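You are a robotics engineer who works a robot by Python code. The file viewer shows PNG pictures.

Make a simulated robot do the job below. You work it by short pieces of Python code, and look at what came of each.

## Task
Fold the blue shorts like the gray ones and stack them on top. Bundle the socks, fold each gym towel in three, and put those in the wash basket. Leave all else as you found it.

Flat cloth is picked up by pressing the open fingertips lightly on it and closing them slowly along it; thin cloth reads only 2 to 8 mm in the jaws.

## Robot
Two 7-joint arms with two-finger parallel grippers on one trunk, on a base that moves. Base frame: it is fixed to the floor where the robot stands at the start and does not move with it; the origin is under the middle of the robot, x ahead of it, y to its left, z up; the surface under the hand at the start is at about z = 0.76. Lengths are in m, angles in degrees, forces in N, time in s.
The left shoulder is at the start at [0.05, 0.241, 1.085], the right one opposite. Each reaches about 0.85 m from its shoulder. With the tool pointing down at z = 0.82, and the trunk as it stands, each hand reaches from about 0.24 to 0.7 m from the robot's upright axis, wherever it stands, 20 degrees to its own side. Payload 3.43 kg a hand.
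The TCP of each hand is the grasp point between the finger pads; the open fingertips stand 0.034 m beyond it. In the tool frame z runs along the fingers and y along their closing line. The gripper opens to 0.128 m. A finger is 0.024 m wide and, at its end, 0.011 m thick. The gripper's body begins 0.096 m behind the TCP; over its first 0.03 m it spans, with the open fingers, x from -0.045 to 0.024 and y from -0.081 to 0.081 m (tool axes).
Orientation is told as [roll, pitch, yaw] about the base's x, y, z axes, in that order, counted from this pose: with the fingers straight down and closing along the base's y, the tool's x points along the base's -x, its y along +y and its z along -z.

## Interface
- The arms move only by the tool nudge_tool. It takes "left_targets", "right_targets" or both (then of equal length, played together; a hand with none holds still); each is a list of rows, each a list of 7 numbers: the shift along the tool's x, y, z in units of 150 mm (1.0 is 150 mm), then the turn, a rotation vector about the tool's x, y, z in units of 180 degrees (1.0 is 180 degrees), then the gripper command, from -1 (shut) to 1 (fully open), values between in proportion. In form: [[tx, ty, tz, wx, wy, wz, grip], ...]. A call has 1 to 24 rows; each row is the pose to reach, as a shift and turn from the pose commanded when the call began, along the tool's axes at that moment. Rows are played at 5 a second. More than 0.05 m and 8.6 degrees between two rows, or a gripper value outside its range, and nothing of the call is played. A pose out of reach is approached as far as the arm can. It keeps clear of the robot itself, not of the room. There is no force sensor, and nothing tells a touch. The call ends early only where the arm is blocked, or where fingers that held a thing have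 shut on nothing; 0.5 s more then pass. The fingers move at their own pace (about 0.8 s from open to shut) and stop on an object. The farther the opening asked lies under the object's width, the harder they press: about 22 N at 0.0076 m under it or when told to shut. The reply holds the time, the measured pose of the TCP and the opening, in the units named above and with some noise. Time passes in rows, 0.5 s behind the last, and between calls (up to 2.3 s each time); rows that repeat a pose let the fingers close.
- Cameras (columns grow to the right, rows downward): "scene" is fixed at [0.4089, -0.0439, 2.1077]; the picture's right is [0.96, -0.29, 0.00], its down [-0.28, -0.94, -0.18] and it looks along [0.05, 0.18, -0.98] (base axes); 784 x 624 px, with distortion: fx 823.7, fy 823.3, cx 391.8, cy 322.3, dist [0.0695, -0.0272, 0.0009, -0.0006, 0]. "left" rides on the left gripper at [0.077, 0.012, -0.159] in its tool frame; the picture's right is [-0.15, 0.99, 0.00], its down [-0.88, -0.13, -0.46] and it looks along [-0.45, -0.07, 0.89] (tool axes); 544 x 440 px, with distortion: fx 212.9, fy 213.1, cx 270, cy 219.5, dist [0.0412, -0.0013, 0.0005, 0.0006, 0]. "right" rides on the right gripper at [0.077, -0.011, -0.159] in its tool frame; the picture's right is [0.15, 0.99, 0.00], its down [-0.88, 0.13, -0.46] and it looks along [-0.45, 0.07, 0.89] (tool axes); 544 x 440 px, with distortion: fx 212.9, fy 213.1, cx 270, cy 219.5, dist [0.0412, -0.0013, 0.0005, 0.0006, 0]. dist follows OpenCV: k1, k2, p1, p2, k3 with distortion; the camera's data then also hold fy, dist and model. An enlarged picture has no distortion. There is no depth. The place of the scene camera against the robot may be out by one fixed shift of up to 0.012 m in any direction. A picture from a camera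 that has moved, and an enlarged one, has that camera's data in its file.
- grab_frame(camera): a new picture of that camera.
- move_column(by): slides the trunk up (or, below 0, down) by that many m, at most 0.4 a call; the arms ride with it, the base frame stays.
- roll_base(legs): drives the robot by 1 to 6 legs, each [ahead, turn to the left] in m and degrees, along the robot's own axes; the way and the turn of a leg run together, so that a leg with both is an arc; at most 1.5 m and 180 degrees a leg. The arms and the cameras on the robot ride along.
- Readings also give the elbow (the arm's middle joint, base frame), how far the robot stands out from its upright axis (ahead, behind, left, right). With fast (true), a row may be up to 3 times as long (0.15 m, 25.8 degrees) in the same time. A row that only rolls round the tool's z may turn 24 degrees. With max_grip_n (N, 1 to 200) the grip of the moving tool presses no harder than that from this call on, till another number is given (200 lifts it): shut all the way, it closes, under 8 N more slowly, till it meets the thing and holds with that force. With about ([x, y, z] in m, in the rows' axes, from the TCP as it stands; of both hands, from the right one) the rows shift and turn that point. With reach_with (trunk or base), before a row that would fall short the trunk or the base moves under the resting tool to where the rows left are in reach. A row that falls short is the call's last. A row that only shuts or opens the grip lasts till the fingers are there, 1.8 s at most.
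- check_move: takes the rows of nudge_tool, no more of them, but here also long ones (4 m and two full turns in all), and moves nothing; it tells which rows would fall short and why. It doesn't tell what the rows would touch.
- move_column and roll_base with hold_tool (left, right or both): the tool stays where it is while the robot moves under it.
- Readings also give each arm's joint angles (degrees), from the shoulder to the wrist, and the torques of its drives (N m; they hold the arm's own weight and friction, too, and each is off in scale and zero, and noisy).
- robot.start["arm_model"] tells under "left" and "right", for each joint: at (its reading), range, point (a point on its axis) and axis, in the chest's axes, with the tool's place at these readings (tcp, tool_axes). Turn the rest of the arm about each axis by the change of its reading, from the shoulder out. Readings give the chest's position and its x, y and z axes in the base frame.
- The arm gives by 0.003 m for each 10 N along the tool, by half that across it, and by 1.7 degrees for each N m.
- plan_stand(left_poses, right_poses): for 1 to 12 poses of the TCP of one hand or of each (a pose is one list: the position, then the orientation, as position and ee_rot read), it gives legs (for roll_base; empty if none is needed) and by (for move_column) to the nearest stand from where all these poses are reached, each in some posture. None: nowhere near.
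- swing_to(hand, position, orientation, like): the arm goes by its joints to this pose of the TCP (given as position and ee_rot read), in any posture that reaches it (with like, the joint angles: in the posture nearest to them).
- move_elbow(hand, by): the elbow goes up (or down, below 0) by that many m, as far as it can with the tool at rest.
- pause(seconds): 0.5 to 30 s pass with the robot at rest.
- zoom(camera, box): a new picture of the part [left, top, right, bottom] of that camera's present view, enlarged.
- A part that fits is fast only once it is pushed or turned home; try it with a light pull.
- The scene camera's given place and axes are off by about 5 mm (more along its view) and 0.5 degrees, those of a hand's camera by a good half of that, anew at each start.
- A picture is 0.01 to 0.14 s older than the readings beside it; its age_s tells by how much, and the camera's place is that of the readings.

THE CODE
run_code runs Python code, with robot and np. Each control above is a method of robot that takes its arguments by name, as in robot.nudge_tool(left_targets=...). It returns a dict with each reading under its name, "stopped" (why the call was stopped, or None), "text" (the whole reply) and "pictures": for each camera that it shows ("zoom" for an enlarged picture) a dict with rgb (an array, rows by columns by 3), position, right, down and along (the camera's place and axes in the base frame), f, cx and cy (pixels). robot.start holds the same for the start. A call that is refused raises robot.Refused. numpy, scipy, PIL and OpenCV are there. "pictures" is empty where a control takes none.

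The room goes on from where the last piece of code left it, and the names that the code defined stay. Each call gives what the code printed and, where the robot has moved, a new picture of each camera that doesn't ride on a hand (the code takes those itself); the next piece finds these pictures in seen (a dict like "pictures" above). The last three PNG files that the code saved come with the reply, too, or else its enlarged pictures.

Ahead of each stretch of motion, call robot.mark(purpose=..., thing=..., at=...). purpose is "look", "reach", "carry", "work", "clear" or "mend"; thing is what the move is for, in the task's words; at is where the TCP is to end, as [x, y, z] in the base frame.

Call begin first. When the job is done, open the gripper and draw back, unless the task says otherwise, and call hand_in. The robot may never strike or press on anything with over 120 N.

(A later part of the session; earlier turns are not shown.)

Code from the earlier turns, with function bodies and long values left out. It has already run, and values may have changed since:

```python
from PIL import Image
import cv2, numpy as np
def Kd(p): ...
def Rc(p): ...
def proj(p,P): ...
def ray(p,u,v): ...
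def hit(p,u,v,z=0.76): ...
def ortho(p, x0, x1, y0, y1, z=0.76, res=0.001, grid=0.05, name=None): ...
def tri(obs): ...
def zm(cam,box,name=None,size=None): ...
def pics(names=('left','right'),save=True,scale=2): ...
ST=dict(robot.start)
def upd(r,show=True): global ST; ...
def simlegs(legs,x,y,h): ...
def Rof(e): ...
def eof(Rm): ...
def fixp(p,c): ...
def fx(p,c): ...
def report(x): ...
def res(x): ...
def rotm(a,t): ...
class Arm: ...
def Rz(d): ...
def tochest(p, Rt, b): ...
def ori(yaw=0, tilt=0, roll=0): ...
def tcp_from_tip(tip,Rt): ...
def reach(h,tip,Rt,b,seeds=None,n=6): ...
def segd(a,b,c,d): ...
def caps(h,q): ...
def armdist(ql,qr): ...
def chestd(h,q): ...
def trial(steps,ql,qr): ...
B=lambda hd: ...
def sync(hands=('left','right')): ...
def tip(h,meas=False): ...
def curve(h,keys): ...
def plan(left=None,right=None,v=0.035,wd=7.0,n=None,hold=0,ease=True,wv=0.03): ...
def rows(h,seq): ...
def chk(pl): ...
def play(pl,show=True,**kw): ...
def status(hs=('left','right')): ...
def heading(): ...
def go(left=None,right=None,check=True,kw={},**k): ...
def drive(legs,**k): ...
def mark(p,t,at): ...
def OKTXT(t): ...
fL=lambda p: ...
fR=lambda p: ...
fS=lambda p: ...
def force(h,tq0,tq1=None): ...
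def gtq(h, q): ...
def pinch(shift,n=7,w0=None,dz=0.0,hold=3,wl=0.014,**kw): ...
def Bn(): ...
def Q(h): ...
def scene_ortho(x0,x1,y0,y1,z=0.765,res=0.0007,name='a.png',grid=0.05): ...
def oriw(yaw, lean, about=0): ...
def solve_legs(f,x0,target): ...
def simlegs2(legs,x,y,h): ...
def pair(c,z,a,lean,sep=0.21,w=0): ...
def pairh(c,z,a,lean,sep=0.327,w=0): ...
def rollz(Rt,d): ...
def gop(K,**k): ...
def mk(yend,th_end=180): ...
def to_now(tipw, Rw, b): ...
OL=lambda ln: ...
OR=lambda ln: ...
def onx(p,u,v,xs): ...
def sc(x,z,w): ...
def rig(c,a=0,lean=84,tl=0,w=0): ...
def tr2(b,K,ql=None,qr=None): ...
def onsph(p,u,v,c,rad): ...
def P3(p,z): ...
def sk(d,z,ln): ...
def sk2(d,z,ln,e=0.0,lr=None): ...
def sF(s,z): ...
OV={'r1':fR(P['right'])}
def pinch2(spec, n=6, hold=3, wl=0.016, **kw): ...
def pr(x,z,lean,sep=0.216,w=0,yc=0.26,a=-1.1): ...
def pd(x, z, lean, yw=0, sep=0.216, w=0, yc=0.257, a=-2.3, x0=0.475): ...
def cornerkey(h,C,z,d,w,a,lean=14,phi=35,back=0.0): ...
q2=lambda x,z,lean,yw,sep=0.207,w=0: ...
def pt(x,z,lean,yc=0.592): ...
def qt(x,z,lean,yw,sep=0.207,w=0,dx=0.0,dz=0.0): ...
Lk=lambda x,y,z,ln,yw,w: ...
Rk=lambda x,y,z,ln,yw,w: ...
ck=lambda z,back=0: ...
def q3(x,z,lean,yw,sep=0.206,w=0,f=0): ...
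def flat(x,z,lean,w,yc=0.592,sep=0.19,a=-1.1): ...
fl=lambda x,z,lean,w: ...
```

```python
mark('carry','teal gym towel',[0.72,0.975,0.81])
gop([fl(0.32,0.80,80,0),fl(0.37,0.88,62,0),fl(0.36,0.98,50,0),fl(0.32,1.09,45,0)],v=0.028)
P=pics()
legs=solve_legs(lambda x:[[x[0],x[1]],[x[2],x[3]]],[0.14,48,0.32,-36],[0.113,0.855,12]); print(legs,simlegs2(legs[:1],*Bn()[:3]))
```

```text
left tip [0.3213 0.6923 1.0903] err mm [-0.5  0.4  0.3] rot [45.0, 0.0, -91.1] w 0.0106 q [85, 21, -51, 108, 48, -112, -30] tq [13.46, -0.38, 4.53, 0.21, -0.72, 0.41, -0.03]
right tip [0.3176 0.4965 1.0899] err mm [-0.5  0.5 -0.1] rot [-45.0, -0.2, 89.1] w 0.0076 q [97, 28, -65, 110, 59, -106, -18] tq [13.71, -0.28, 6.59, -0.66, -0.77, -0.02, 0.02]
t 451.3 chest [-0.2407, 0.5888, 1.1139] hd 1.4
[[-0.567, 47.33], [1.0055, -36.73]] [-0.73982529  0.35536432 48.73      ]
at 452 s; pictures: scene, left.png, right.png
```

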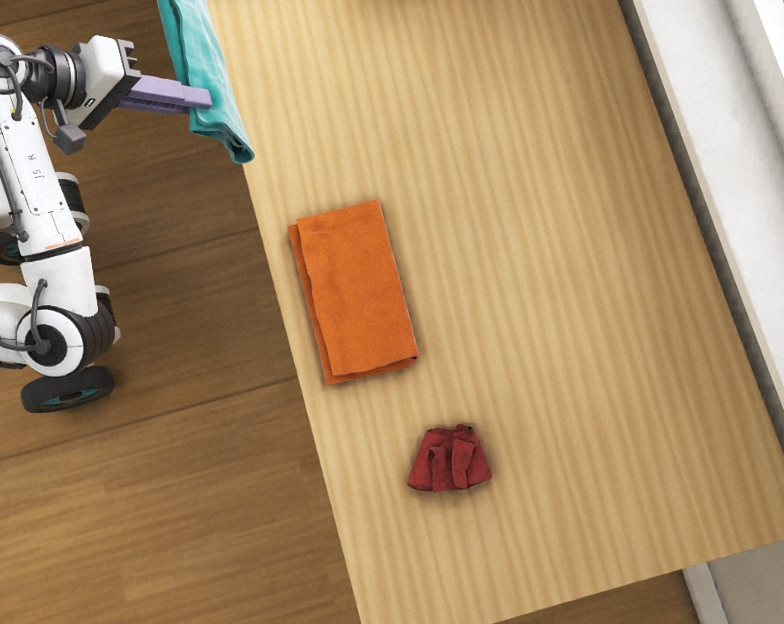

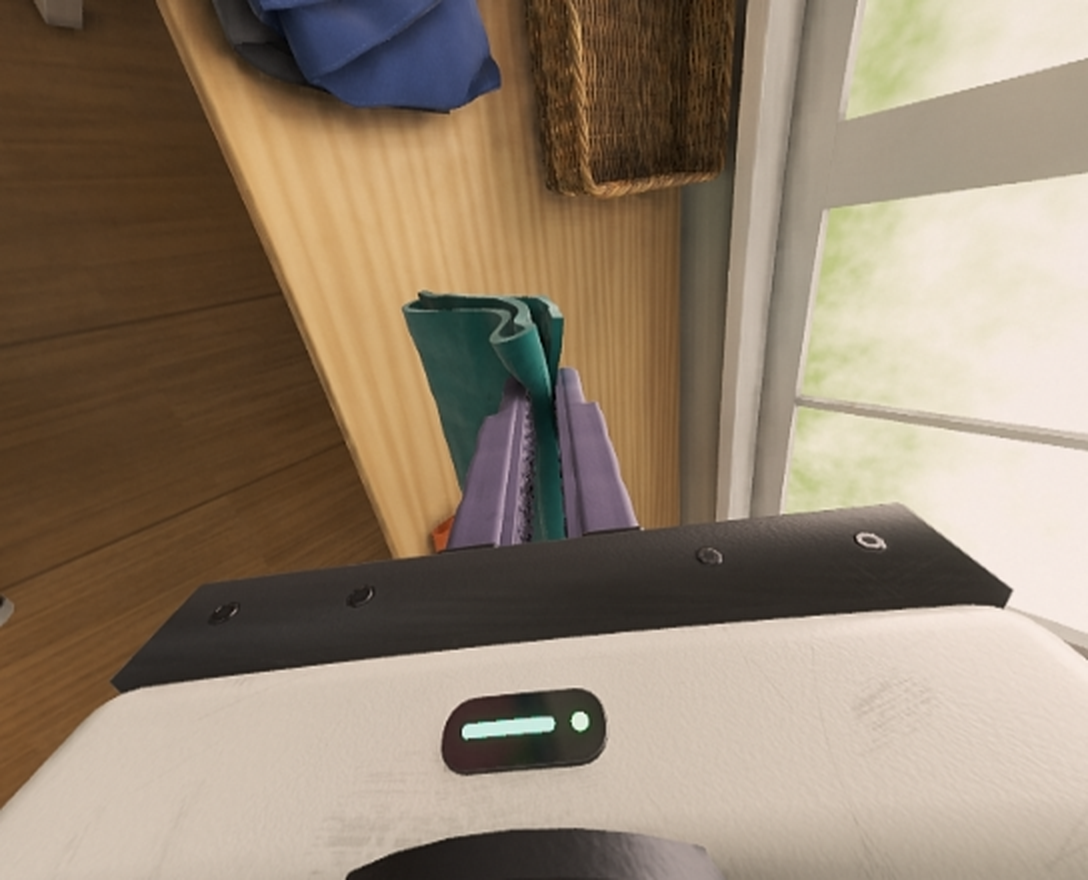

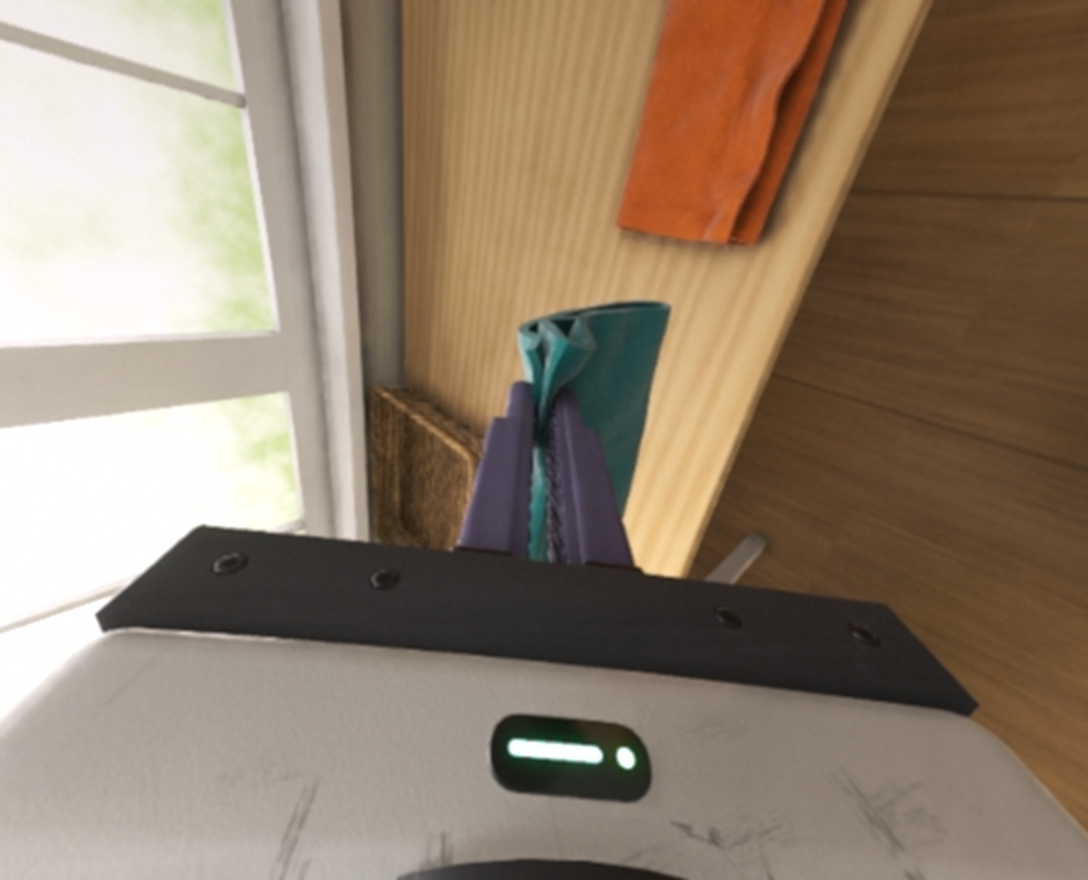

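```python
OV['l7']=fL(P['left'])
legs=solve_legs(lambda x:[[0.10,x[0]],[x[1],0],[0.10,x[2]]],[42,0.25,-30],[0.113,0.855,12]); print(legs,simlegs2(legs[:1],*Bn()[:3]))
assert 30<legs[0][1]<55 and 0.15<legs[1][0]<0.35
drive(legs)
P=pics()
```

```text
[[0.1, 43.99], [0.253, 0.0], [0.1, -33.39]] [-0.15115873  0.62753869 45.39      ]
stopped None
left tip [0.6434 1.0667 1.09  ] err mm [0. 0. 0.] rot [44.9, -0.1, -80.6] w 0.0105 q [84, 21, -51, 108, 48, -112, -31] tq [13.59, 0.74, 4.79, 0.07, -0.61, 0.55, -0.09]
right tip [0.6769 0.8736 1.0899] err mm [0. 0. 0.] rot [-45.0, 0.3, 99.7] w 0.0076 q [97, 27, -66, 109, 58, -106, -18] tq [12.53, 0.81, 6.29, -0.51, -0.83, 0.02, 0.15]
t 459.1 chest [0.1106, 0.8587, 1.1142] hd 12.3
at 460 s; pictures: scene, left.png, right.png
```

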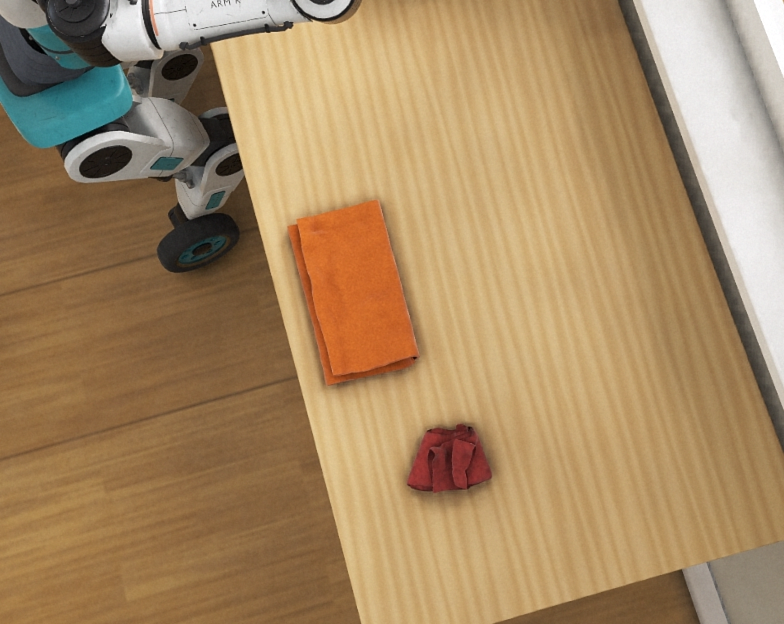

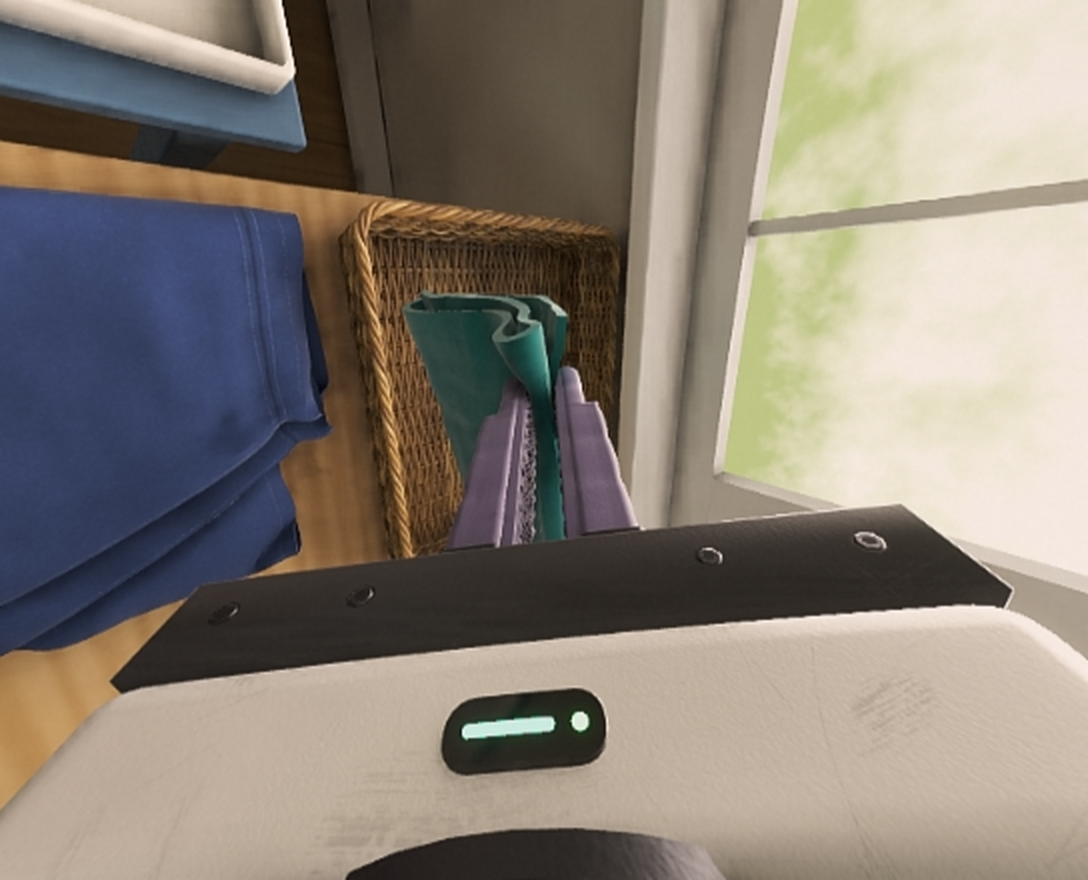

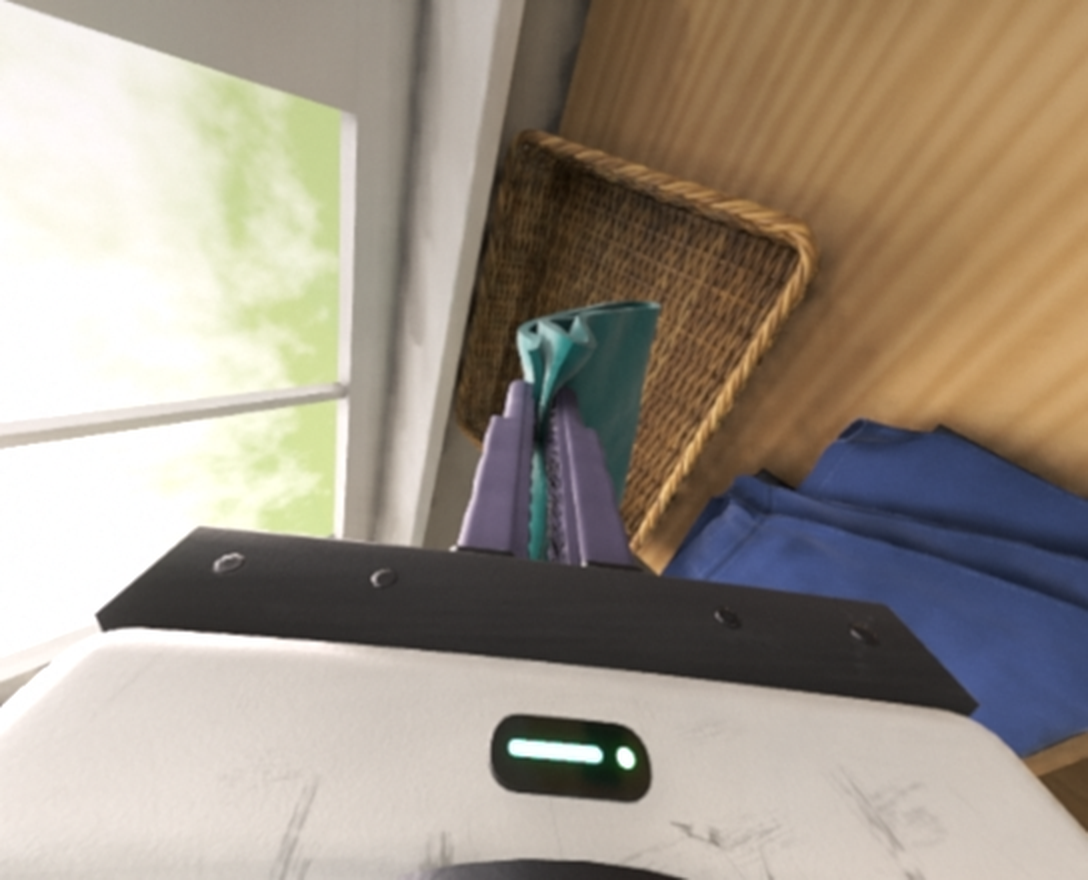

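```python
Lx=fL(P['left']);Rx=fR(P['right']); OV['l8']=Lx; OV['r8']=Rx
print('rim near right',tri([(Rx,806/2,236/2),(OV['l7'],592/2,190/2),(OV['l6'],785/2,355/2)]))
print('rim far right',tri([(Rx,524/2,135/2),(OV['l7'],722/2,174/2)]))
def both(z,name):
    a=ortho(Lx,0.60,1.08,0.72,1.24,z=z,res=0.0007,name='t1.png'); b_=ortho(Rx,0.60,1.08,0.72,1.24,z=z,res=0.0007,name='t2.png')
    A=np.array(Image.open('t1.png'));B=np.array(Image.open('t2.png')); import os; os.remove('t1.png');os.remove('t2.png')
    g=lambda im:(255*(im/255.)**0.7).astype(np.uint8)
    Image.fromarray(np.hstack([g(A),g(B)])).save(name)
both(0.835,'a.png'); both(0.77,'b.png')
```

```text
rim near right (array([0.67881457, 0.77556602, 0.84734708]), [array([ 0. , -0.7]), array([ 1. , -0.1]), array([-2.4, -4. ])])
rim far right (array([0.9820666 , 0.76574628, 0.86492287]), [array([ 0.3, -1.5]), array([ 0., -1.])])
at 460 s; pictures: a.png, b.png
```

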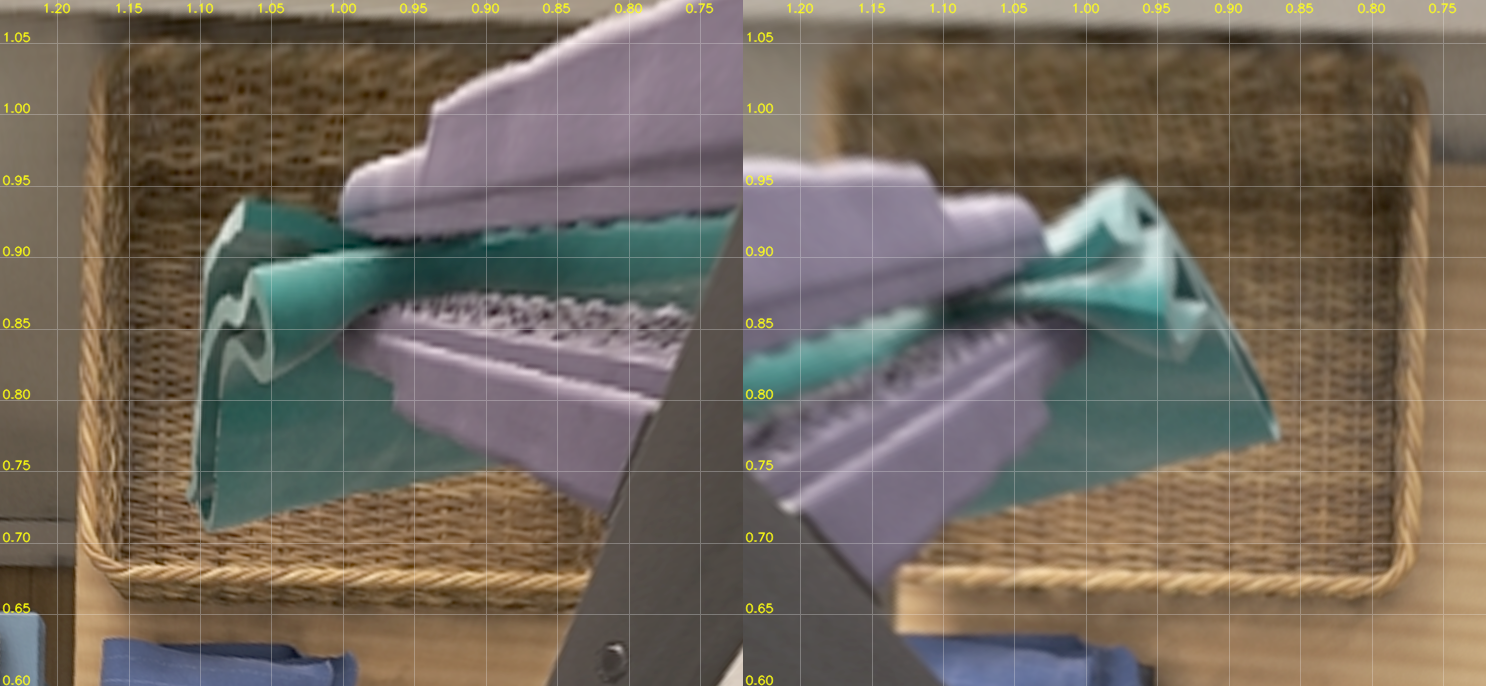

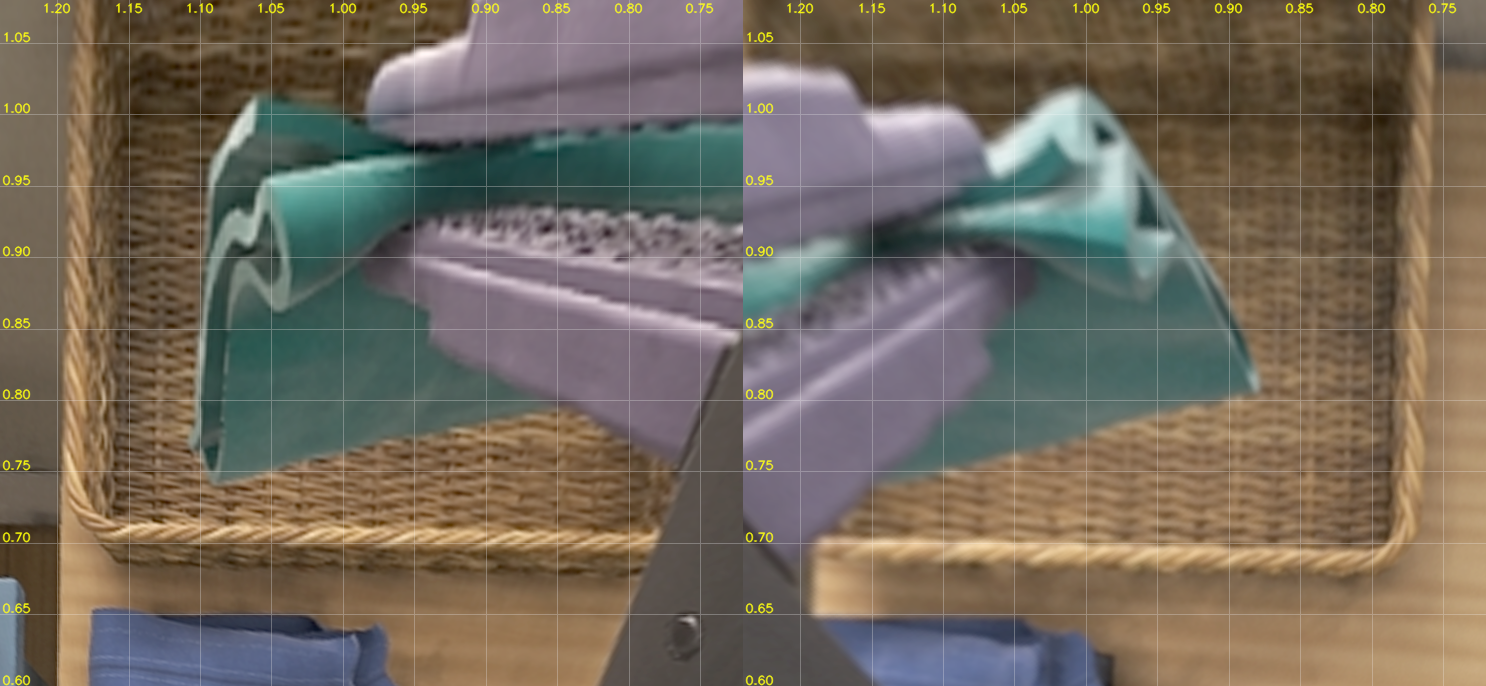

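```python
bk=lambda x,z,lean,w=0,yc=0.972,a=0.0,sep=0.196: pair((x,yc),z,a,lean,sep,w)
b=Bn(); ql=np.array(ST['left_joint angles']);qr=np.array(ST['right_joint angles'])
KK=[bk(0.80,1.04,50,a=3),bk(0.872,0.935,52),bk(0.862,0.898,49),bk(0.822,0.845,38),bk(0.772,0.792,25)]
trial([(b,k[0][:2],k[1][:2]) for k in KK],ql,qr)
gop(KK[:2],v=0.028)
P=pics()
```

```text
hd 12.3 L [0.79 1.07 1.04] [ 81  16 -57  80  39 -82 -48] 0.0 R [0.81 0.87 1.04] [ 92  25 -74  89  44 -89 -22] 0.0 (np.float64(0.106), 'bar', 'bar') (np.float64(0.211), 'fore') (np.float64(0.22), 'fore') span 0.196
hd 12.3 L [0.87 1.07 0.94] [ 75   9 -61  58  35 -58 -56] 0.0 R [0.87 0.87 0.94] [ 82  20 -80  75  33 -74 -19] 0.0 (np.float64(0.106), 'bar', 'bar') (np.float64(0.191), 'fore') (np.float64(0.219), 'fore') span 0.196
hd 12.3 L [0.86 1.07 0.9 ] [ 72   9 -62  58  35 -58 -56] 0.0 R [0.86 0.87 0.9 ] [ 80  20 -81  75  34 -74 -19] 0.0 (np.float64(0.106), 'bar', 'bar') (np.float64(0.189), 'fore') (np.float64(0.217), 'fore') span 0.196
hd 12.3 L [0.82 1.07 0.84] [ 70  10 -62  59  41 -66 -58] 0.0 R [0.82 0.87 0.84] [ 77  20 -80  75  42 -77 -21] 0.0 (np.float64(0.106), 'bar', 'bar') (np.float64(0.187), 'fore') (np.float64(0.215), 'fore') span 0.196
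hd 12.3 L [0.77 1.07 0.79] [ 69   9 -62  57  47 -75 -61] 0.0 R [0.77 0.87 0.79] [ 74  19 -78  73  51 -81 -24] 0.0 (np.float64(0.106), 'bar', 'bar') (np.float64(0.182), 'fore') (np.float64(0.21), 'fore') span 0.196
left tip [0.8719 1.0698 0.9344] err mm [-0.1 -0.2 -0.6] rot [51.9, 0.1, -90.2] w 0.0103 q [76, 10, -64, 58, 38, -57, -54] tq [18.34, -0.02, 4.29, 2.77, -0.56, 0.87, 0.01]
right tip [0.8717 0.8737 0.9356] err mm [-0.3 -0.3  0.6] rot [-51.9, 0.0, 90.3] w 0.0076 q [82, 21, -80, 75, 33, -74, -20] tq [17.42, -0.02, 7.12, 1.41, -0.79, 0.04, 0.04]
t 464.1 chest [0.1108, 0.8587, 1.114] hd 12.3
at 464 s; pictures: scene, left.png, right.png
```

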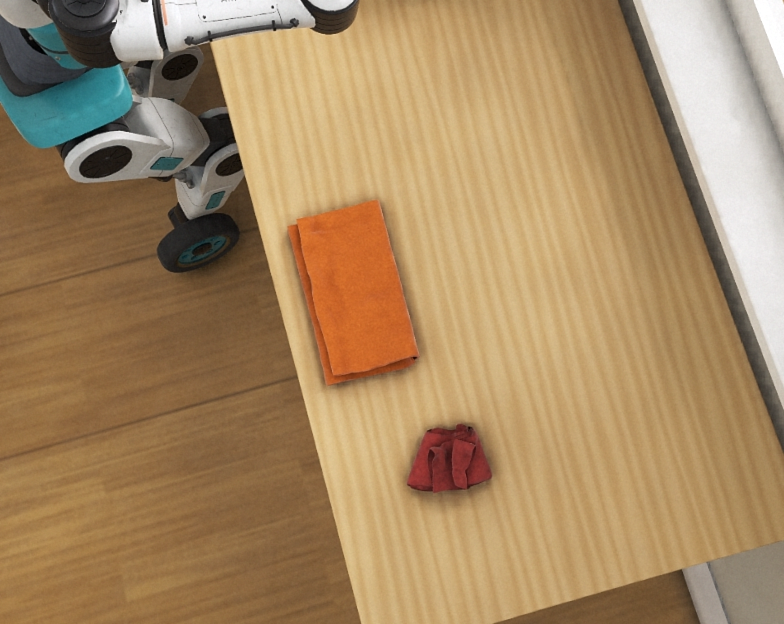

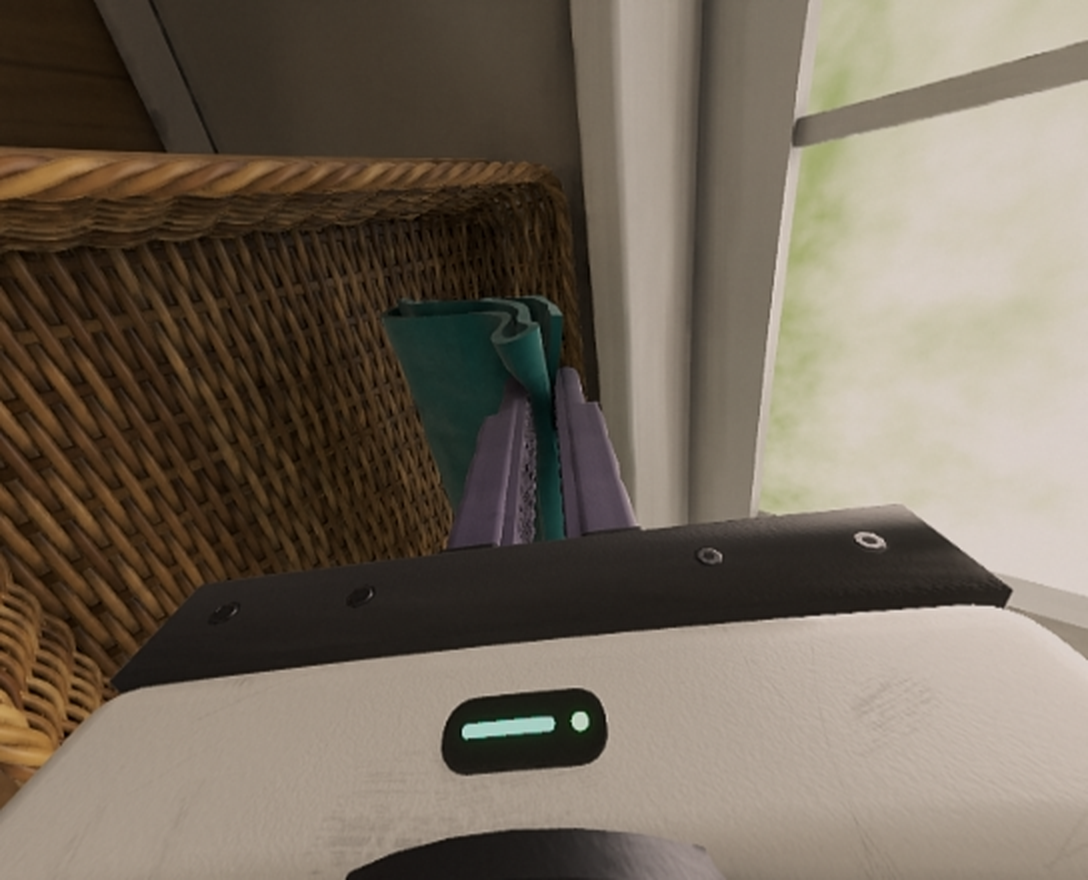

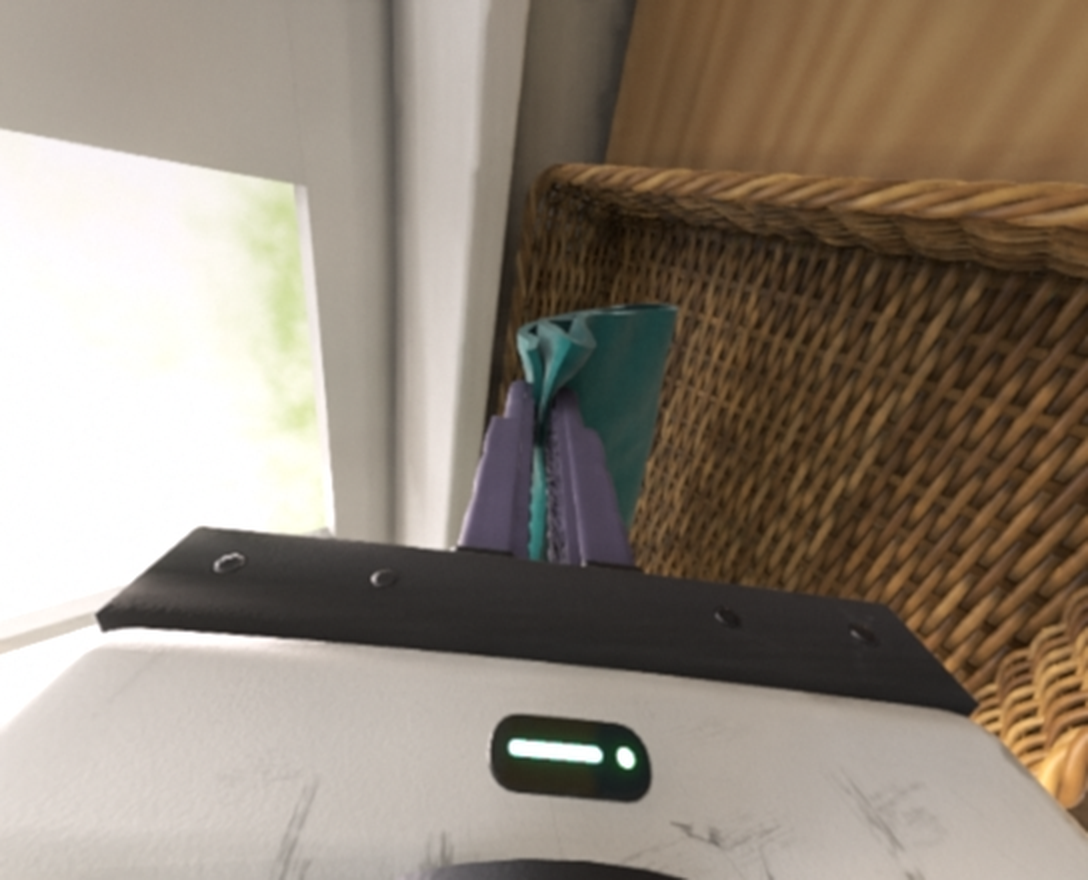

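```python
Lx=fL(P['left']);Rx=fR(P['right'])
def sweep(pa,pb,box,zs):
    out=[]
    for z in zs:
        a=ortho(pa,*box,z=z,res=0.001,grid=0).astype(np.float32).mean(2); b_=ortho(pb,*box,z=z,res=0.001,grid=0).astype(np.float32).mean(2)
        f=lambda im:(cv2.GaussianBlur(im,(0,0),1.5)-cv2.GaussianBlur(im,(0,0),10))
        a=f(a);b_=f(b_); m=cv2.matchTemplate(a,b_[4:-4,4:-4],cv2.TM_CCOEFF_NORMED); out.append((round(float(z),3),round(float(m[:,4].max()),2)))
    return out
print(sweep(Lx,Rx,(0.73,0.85,0.93,1.02),np.arange(0.756,0.79,0.002)))
print('bottom L',onx(Lx,383/2,317/2,[0.875,0.89,0.905]),'R',onx(Rx,677/2,306/2,[0.875,0.89,0.905]))
KK=[bk(0.855,0.895,47),bk(0.81,0.845,33),bk(0.76,0.79,17)]
trial([(b,k[0][:2],k[1][:2]) for k in KK],np.array(ST['left_joint angles']),np.array(ST['right_joint angles']))
```

```text
[(0.756, 0.17), (0.758, 0.25), (0.76, 0.33), (0.762, 0.39), (0.764, 0.45), (0.766, 0.49), (0.768, 0.48), (0.77, 0.41), (0.772, 0.31), (0.774, 0.23), (0.776, 0.16), (0.778, 0.1), (0.78, 0.12), (0.782, 0.18), (0.784, 0.23), (0.786, 0.27), (0.788, 0.27), (0.79, 0.21)]
bottom L [[0.875, 1.104, 0.813], [0.89, 1.1, 0.788], [0.905, 1.096, 0.762]] R [[0.875, 0.827, 0.843], [0.89, 0.83, 0.821], [0.905, 0.833, 0.798]]
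hd 12.3 L [0.86 1.07 0.9 ] [ 74  10 -65  59  39 -60 -55] 0.0 R [0.86 0.87 0.9 ] [ 80  20 -80  75  35 -75 -20] 0.0 (np.float64(0.106), 'bar', 'bar') (np.float64(0.192), 'fore') (np.float64(0.217), 'fore') span 0.196
hd 12.3 L [0.81 1.07 0.84] [ 73   9 -64  56  47 -70 -59] 0.0 R [0.81 0.87 0.84] [ 78  19 -78  73  47 -80 -24] 0.0 (np.float64(0.106), 'bar', 'bar') (np.float64(0.189), 'fore') (np.float64(0.214), 'fore') span 0.196
hd 12.3 L [0.76 1.07 0.79] [ 73   4 -64  46  54 -79 -66] 0.0 R [0.76 0.87 0.79] [ 74  17 -75  66  58 -84 -30] 0.0 (np.float64(0.106), 'bar', 'bar') (np.float64(0.18), 'fore') (np.float64(0.206), 'fore') span 0.196
at 464 s; pictures: none, as the robot has not moved
```

```python
gop([bk(0.858,0.893,48),bk(0.811,0.846,34),bk(0.764,0.789,20)],v=0.018)
P=pics()
```

```text
left tip [0.7637 1.0699 0.7888] err mm [-0.3 -0.1 -0.2] rot [19.9, 0.1, -89.9] w 0.0105 q [72, 6, -64, 50, 52, -78, -64] tq [18.45, -0.73, 3.6, 2.56, -0.23, 0.43, 0.01]
right tip [0.7639 0.8738 0.7902] err mm [-0.1 -0.2  1.2] rot [-20.2, -0.1, 89.9] w 0.0075 q [74, 18, -77, 70, 55, -83, -27] tq [16.75, -0.09, 6.69, 1.69, -0.26, 0.02, 0.05]
t 467.2 chest [0.1107, 0.8587, 1.1135] hd 12.3
at 467 s; pictures: scene, left.png, right.png
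```

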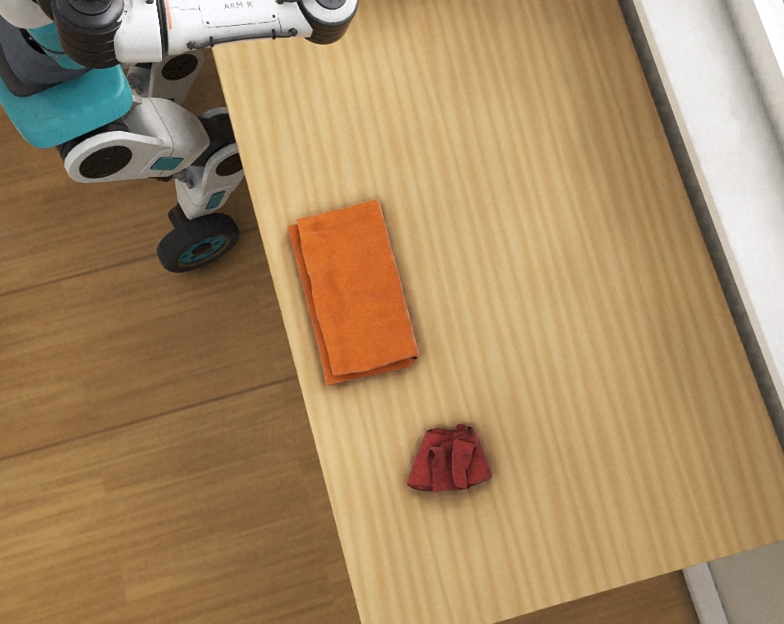

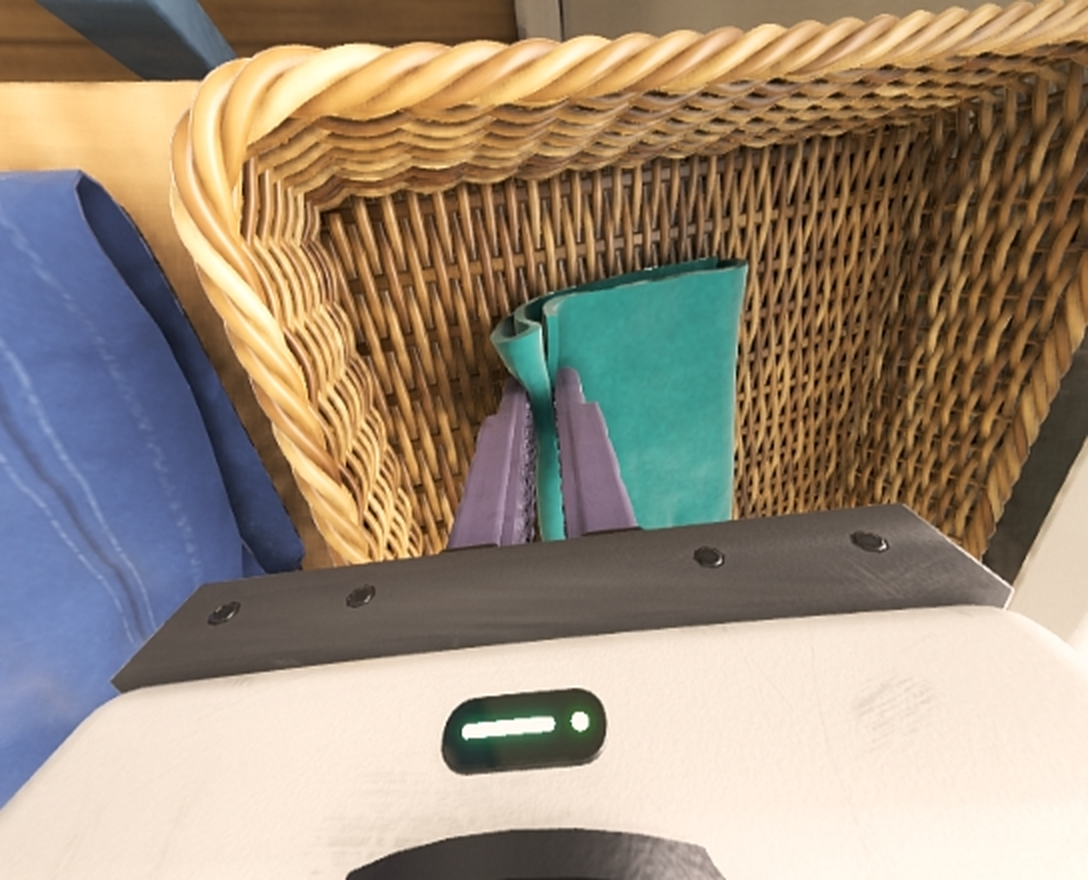

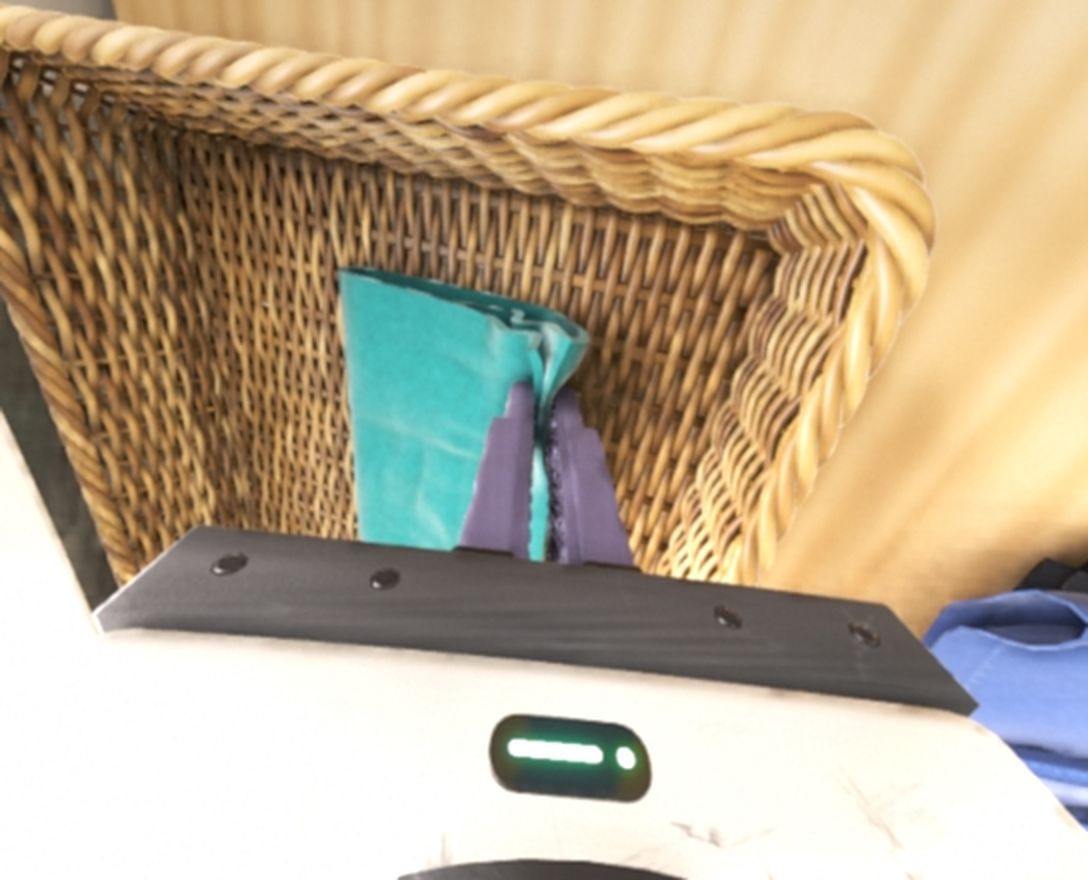

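```python
mark('clear','teal gym towel',[0.70,0.972,1.02])
gop([bk(0.762,0.790,20,0.026)],n=3,ease=False)
gop([bk(0.750,0.81,19,0.028),bk(0.742,0.85,18,0.03),bk(0.725,0.92,18,0.03),bk(0.70,0.99,20,0.03,a=5)],v=0.025)
P=pics()
def top(box,z,name,res=0.0006):
    Lx=fL(P['left']);Rx=fR(P['right']); import os
    ortho(Lx,*box,z=z,res=res,name='t1.png'); ortho(Rx,*box,z=z,res=res,name='t2.png')
    A=np.array(Image.open('t1.png'));B=np.array(Image.open('t2.png')); os.remove('t1.png');os.remove('t2.png')
    Image.fromarray(np.hstack([A,B])).save(name)
top((0.64,1.04,0.76,1.19),0.778,'a.png')
```

```text
left tip [0.7628 1.0701 0.7898] err mm [ 0.8  0.1 -0.2] rot [19.9, 0.1, -89.9] w 0.0256 q [72, 7, -64, 51, 52, -78, -63] tq [17.83, -0.82, 3.62, 3.19, -0.21, 0.49, -0.02]
right tip [0.7618 0.8737 0.7905] err mm [-0.2 -0.3  0.5] rot [-20.2, -0.1, 89.9] w 0.0255 q [74, 19, -77, 71, 55, -83, -27] tq [15.95, 0.61, 6.95, 1.8, -0.32, 0.06, 0.05]
t 473.2 chest [0.1107, 0.8587, 1.1135] hd 12.3
left tip [0.6914 1.0702 0.9898] err mm [-0.   0.6 -0.2] rot [20.1, 0.1, -84.9] w 0.0286 q [86, 14, -58, 75, 61, -104, -47] tq [16.28, -0.75, 4.31, 1.42, -0.19, 0.51, -0.05]
right tip [0.7082 0.8741 0.9904] err mm [-0.3 -0.3  0.4] rot [-19.9, 0.0, 95.0] w 0.0295 q [91, 21, -68, 82, 69, -104, -27] tq [16.26, -0.45, 6.79, 0.69, -0.35, 0.11, 0.07]
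t 475.9 chest [0.1107, 0.8587, 1.1152] hd 12.3
at 476 s; pictures: scene, left.png, right.png, a.png
```

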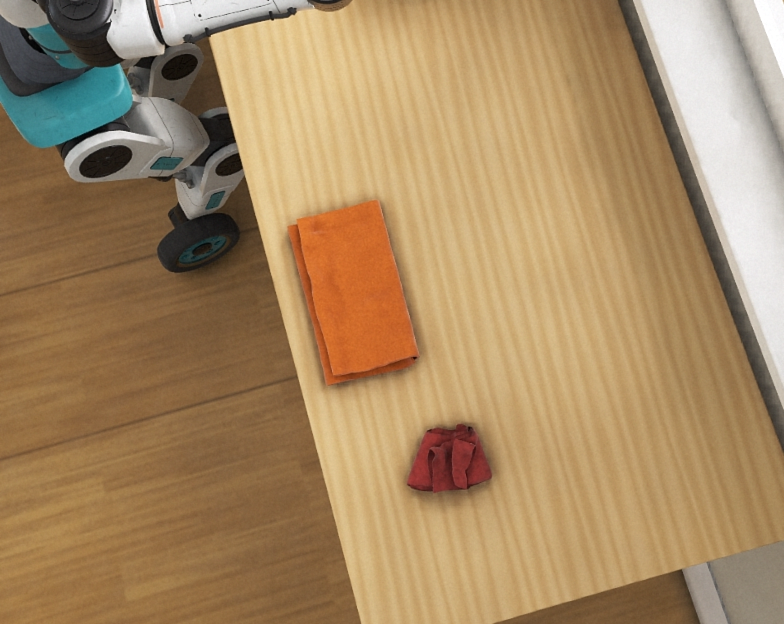

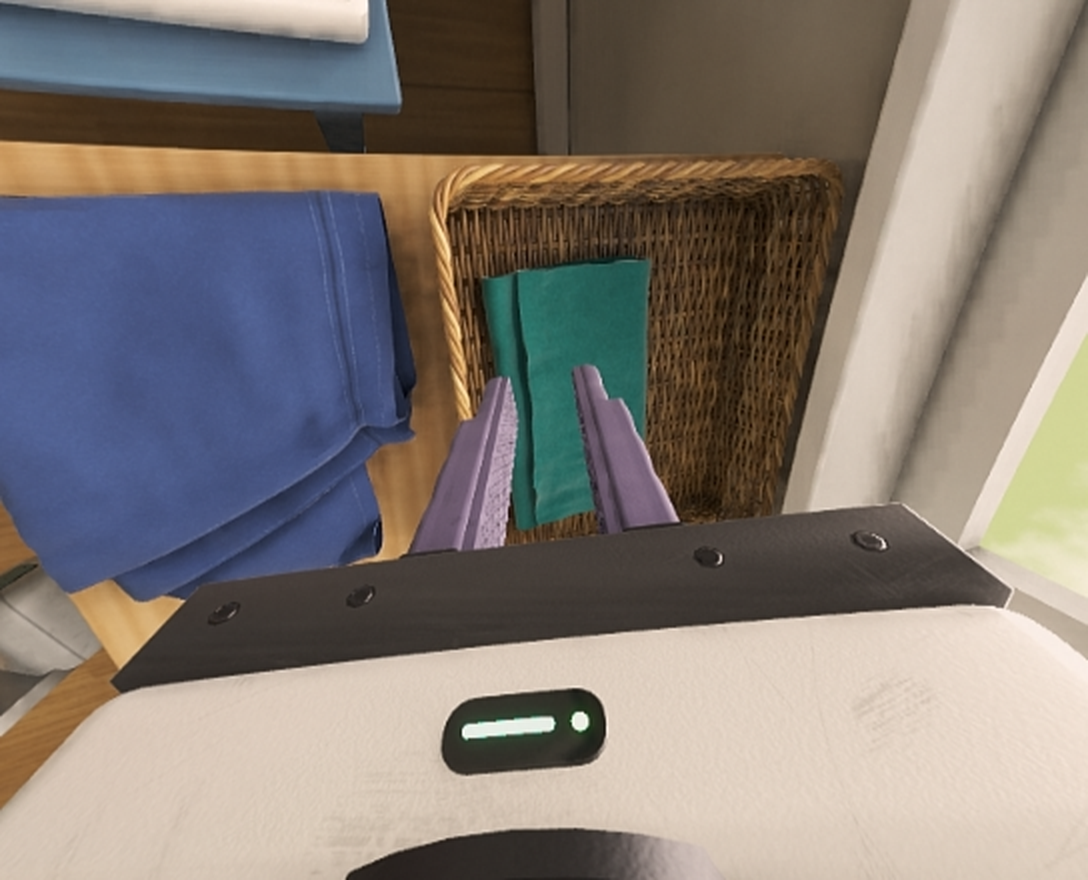

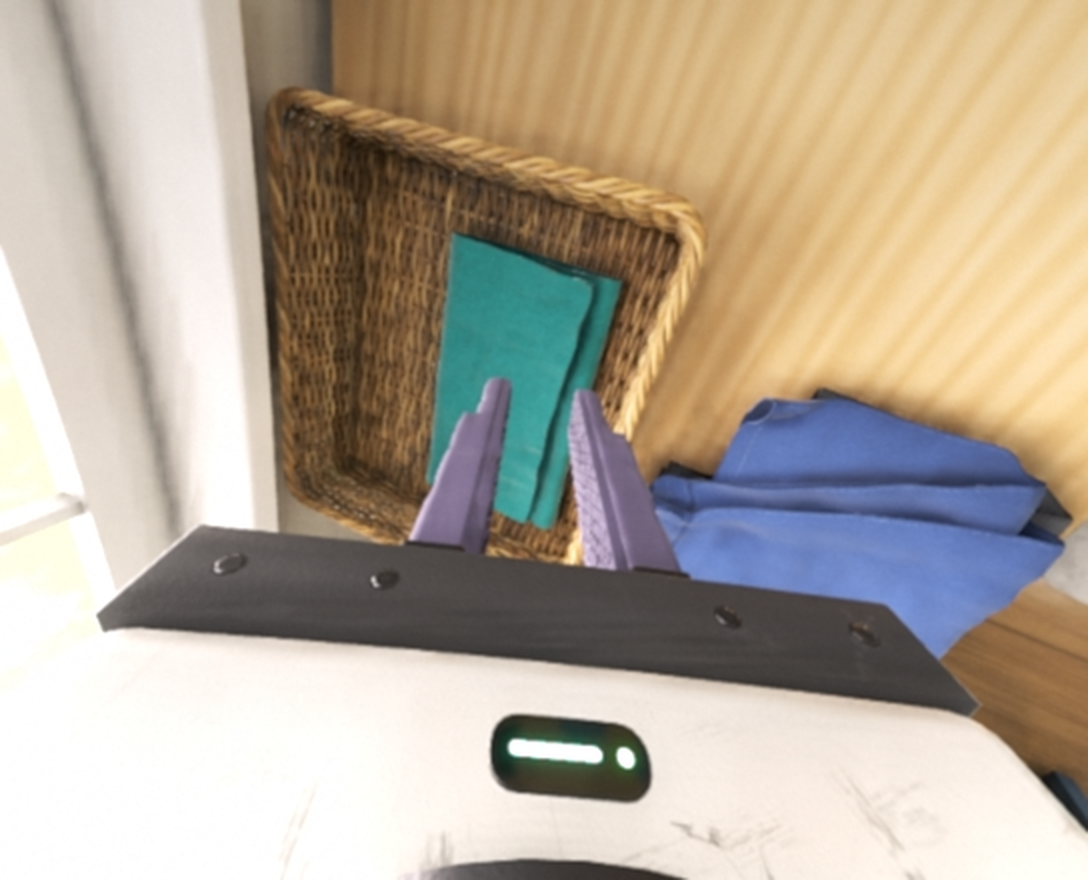

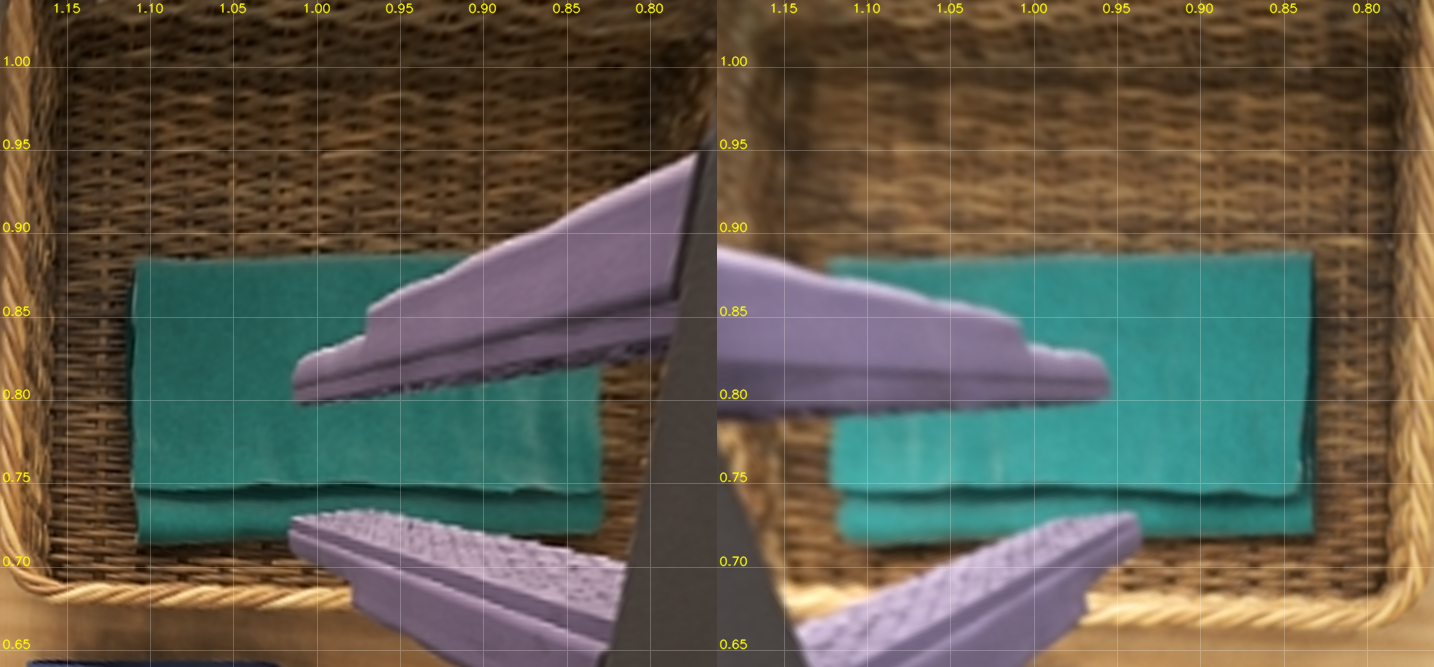

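```python
Lx=fL(P['left']); OV['l9']=Lx; OV['r9']=fR(P['right'])
print('tub',tri([(OV['l8'],281/2,93/2),(Lx,366/2,43/2)]))
legs=solve_legs(lambda x:[[-0.20,x[0]],[x[1],0],[-0.12,x[2]]],[58,-0.42,-70],[-0.24,0.272,-1]); print(legs)
b=Bn()
for f in (0.25,0.5,0.75,1):
    s=simlegs2([[legs[0][0]*f,legs[0][1]*f]],*b[:3]); print(s.round(2),(Rz(s[2])@Rz(-b[2])@(tip('left')-[b[0],b[1],0])+[s[0],s[1],0]).round(2))
```

```text
tub (array([0.65467832, 1.25302858, 0.7967646 ]), [array([0.2, 0.9]), array([-0.3, -1.2])])
[[-0.2, 60.69], [-0.4097, 0.0], [-0.12, -73.99]]
[ 0.06  0.84 27.47] [0.57 1.2  0.99]
[2.000e-02 8.100e-01 4.264e+01] [0.42 1.29 0.99]
[-1.000e-02  7.700e-01  5.782e+01] [0.25 1.34 0.99]
[-3.000e-02  7.300e-01  7.299e+01] [0.07 1.34 0.99]
at 476 s; pictures: none, as the robot has not moved
```

```python
mark('reach','orange gym towel',[0.43,0.27,0.80])
drive(legs)
P=pics()
Z=scene_ortho(0.26,0.62,-0.14,0.47,z=0.768,res=0.0006,name='a.png')
```

```text
stopped None
left tip [0.3613 0.32   0.9902] err mm [0. 0. 0.] rot [20.1, 0.1, -99.6] w 0.0286 q [86, 14, -58, 75, 61, -104, -47] tq [16.11, 0.26, 4.69, 1.7, -0.23, 0.37, -0.02]
right tip [0.3283 0.127  0.9908] err mm [0. 0. 0.] rot [-19.9, 0.0, 80.3] w 0.0295 q [91, 21, -68, 82, 69, -104, -27] tq [15.94, 0.47, 6.36, 0.67, -0.26, 0.06, 0.09]
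t 484.6 chest [-0.254, 0.2629, 1.1152] hd -2.3
at 485 s; pictures: scene, left.png, right.png, a.png
```

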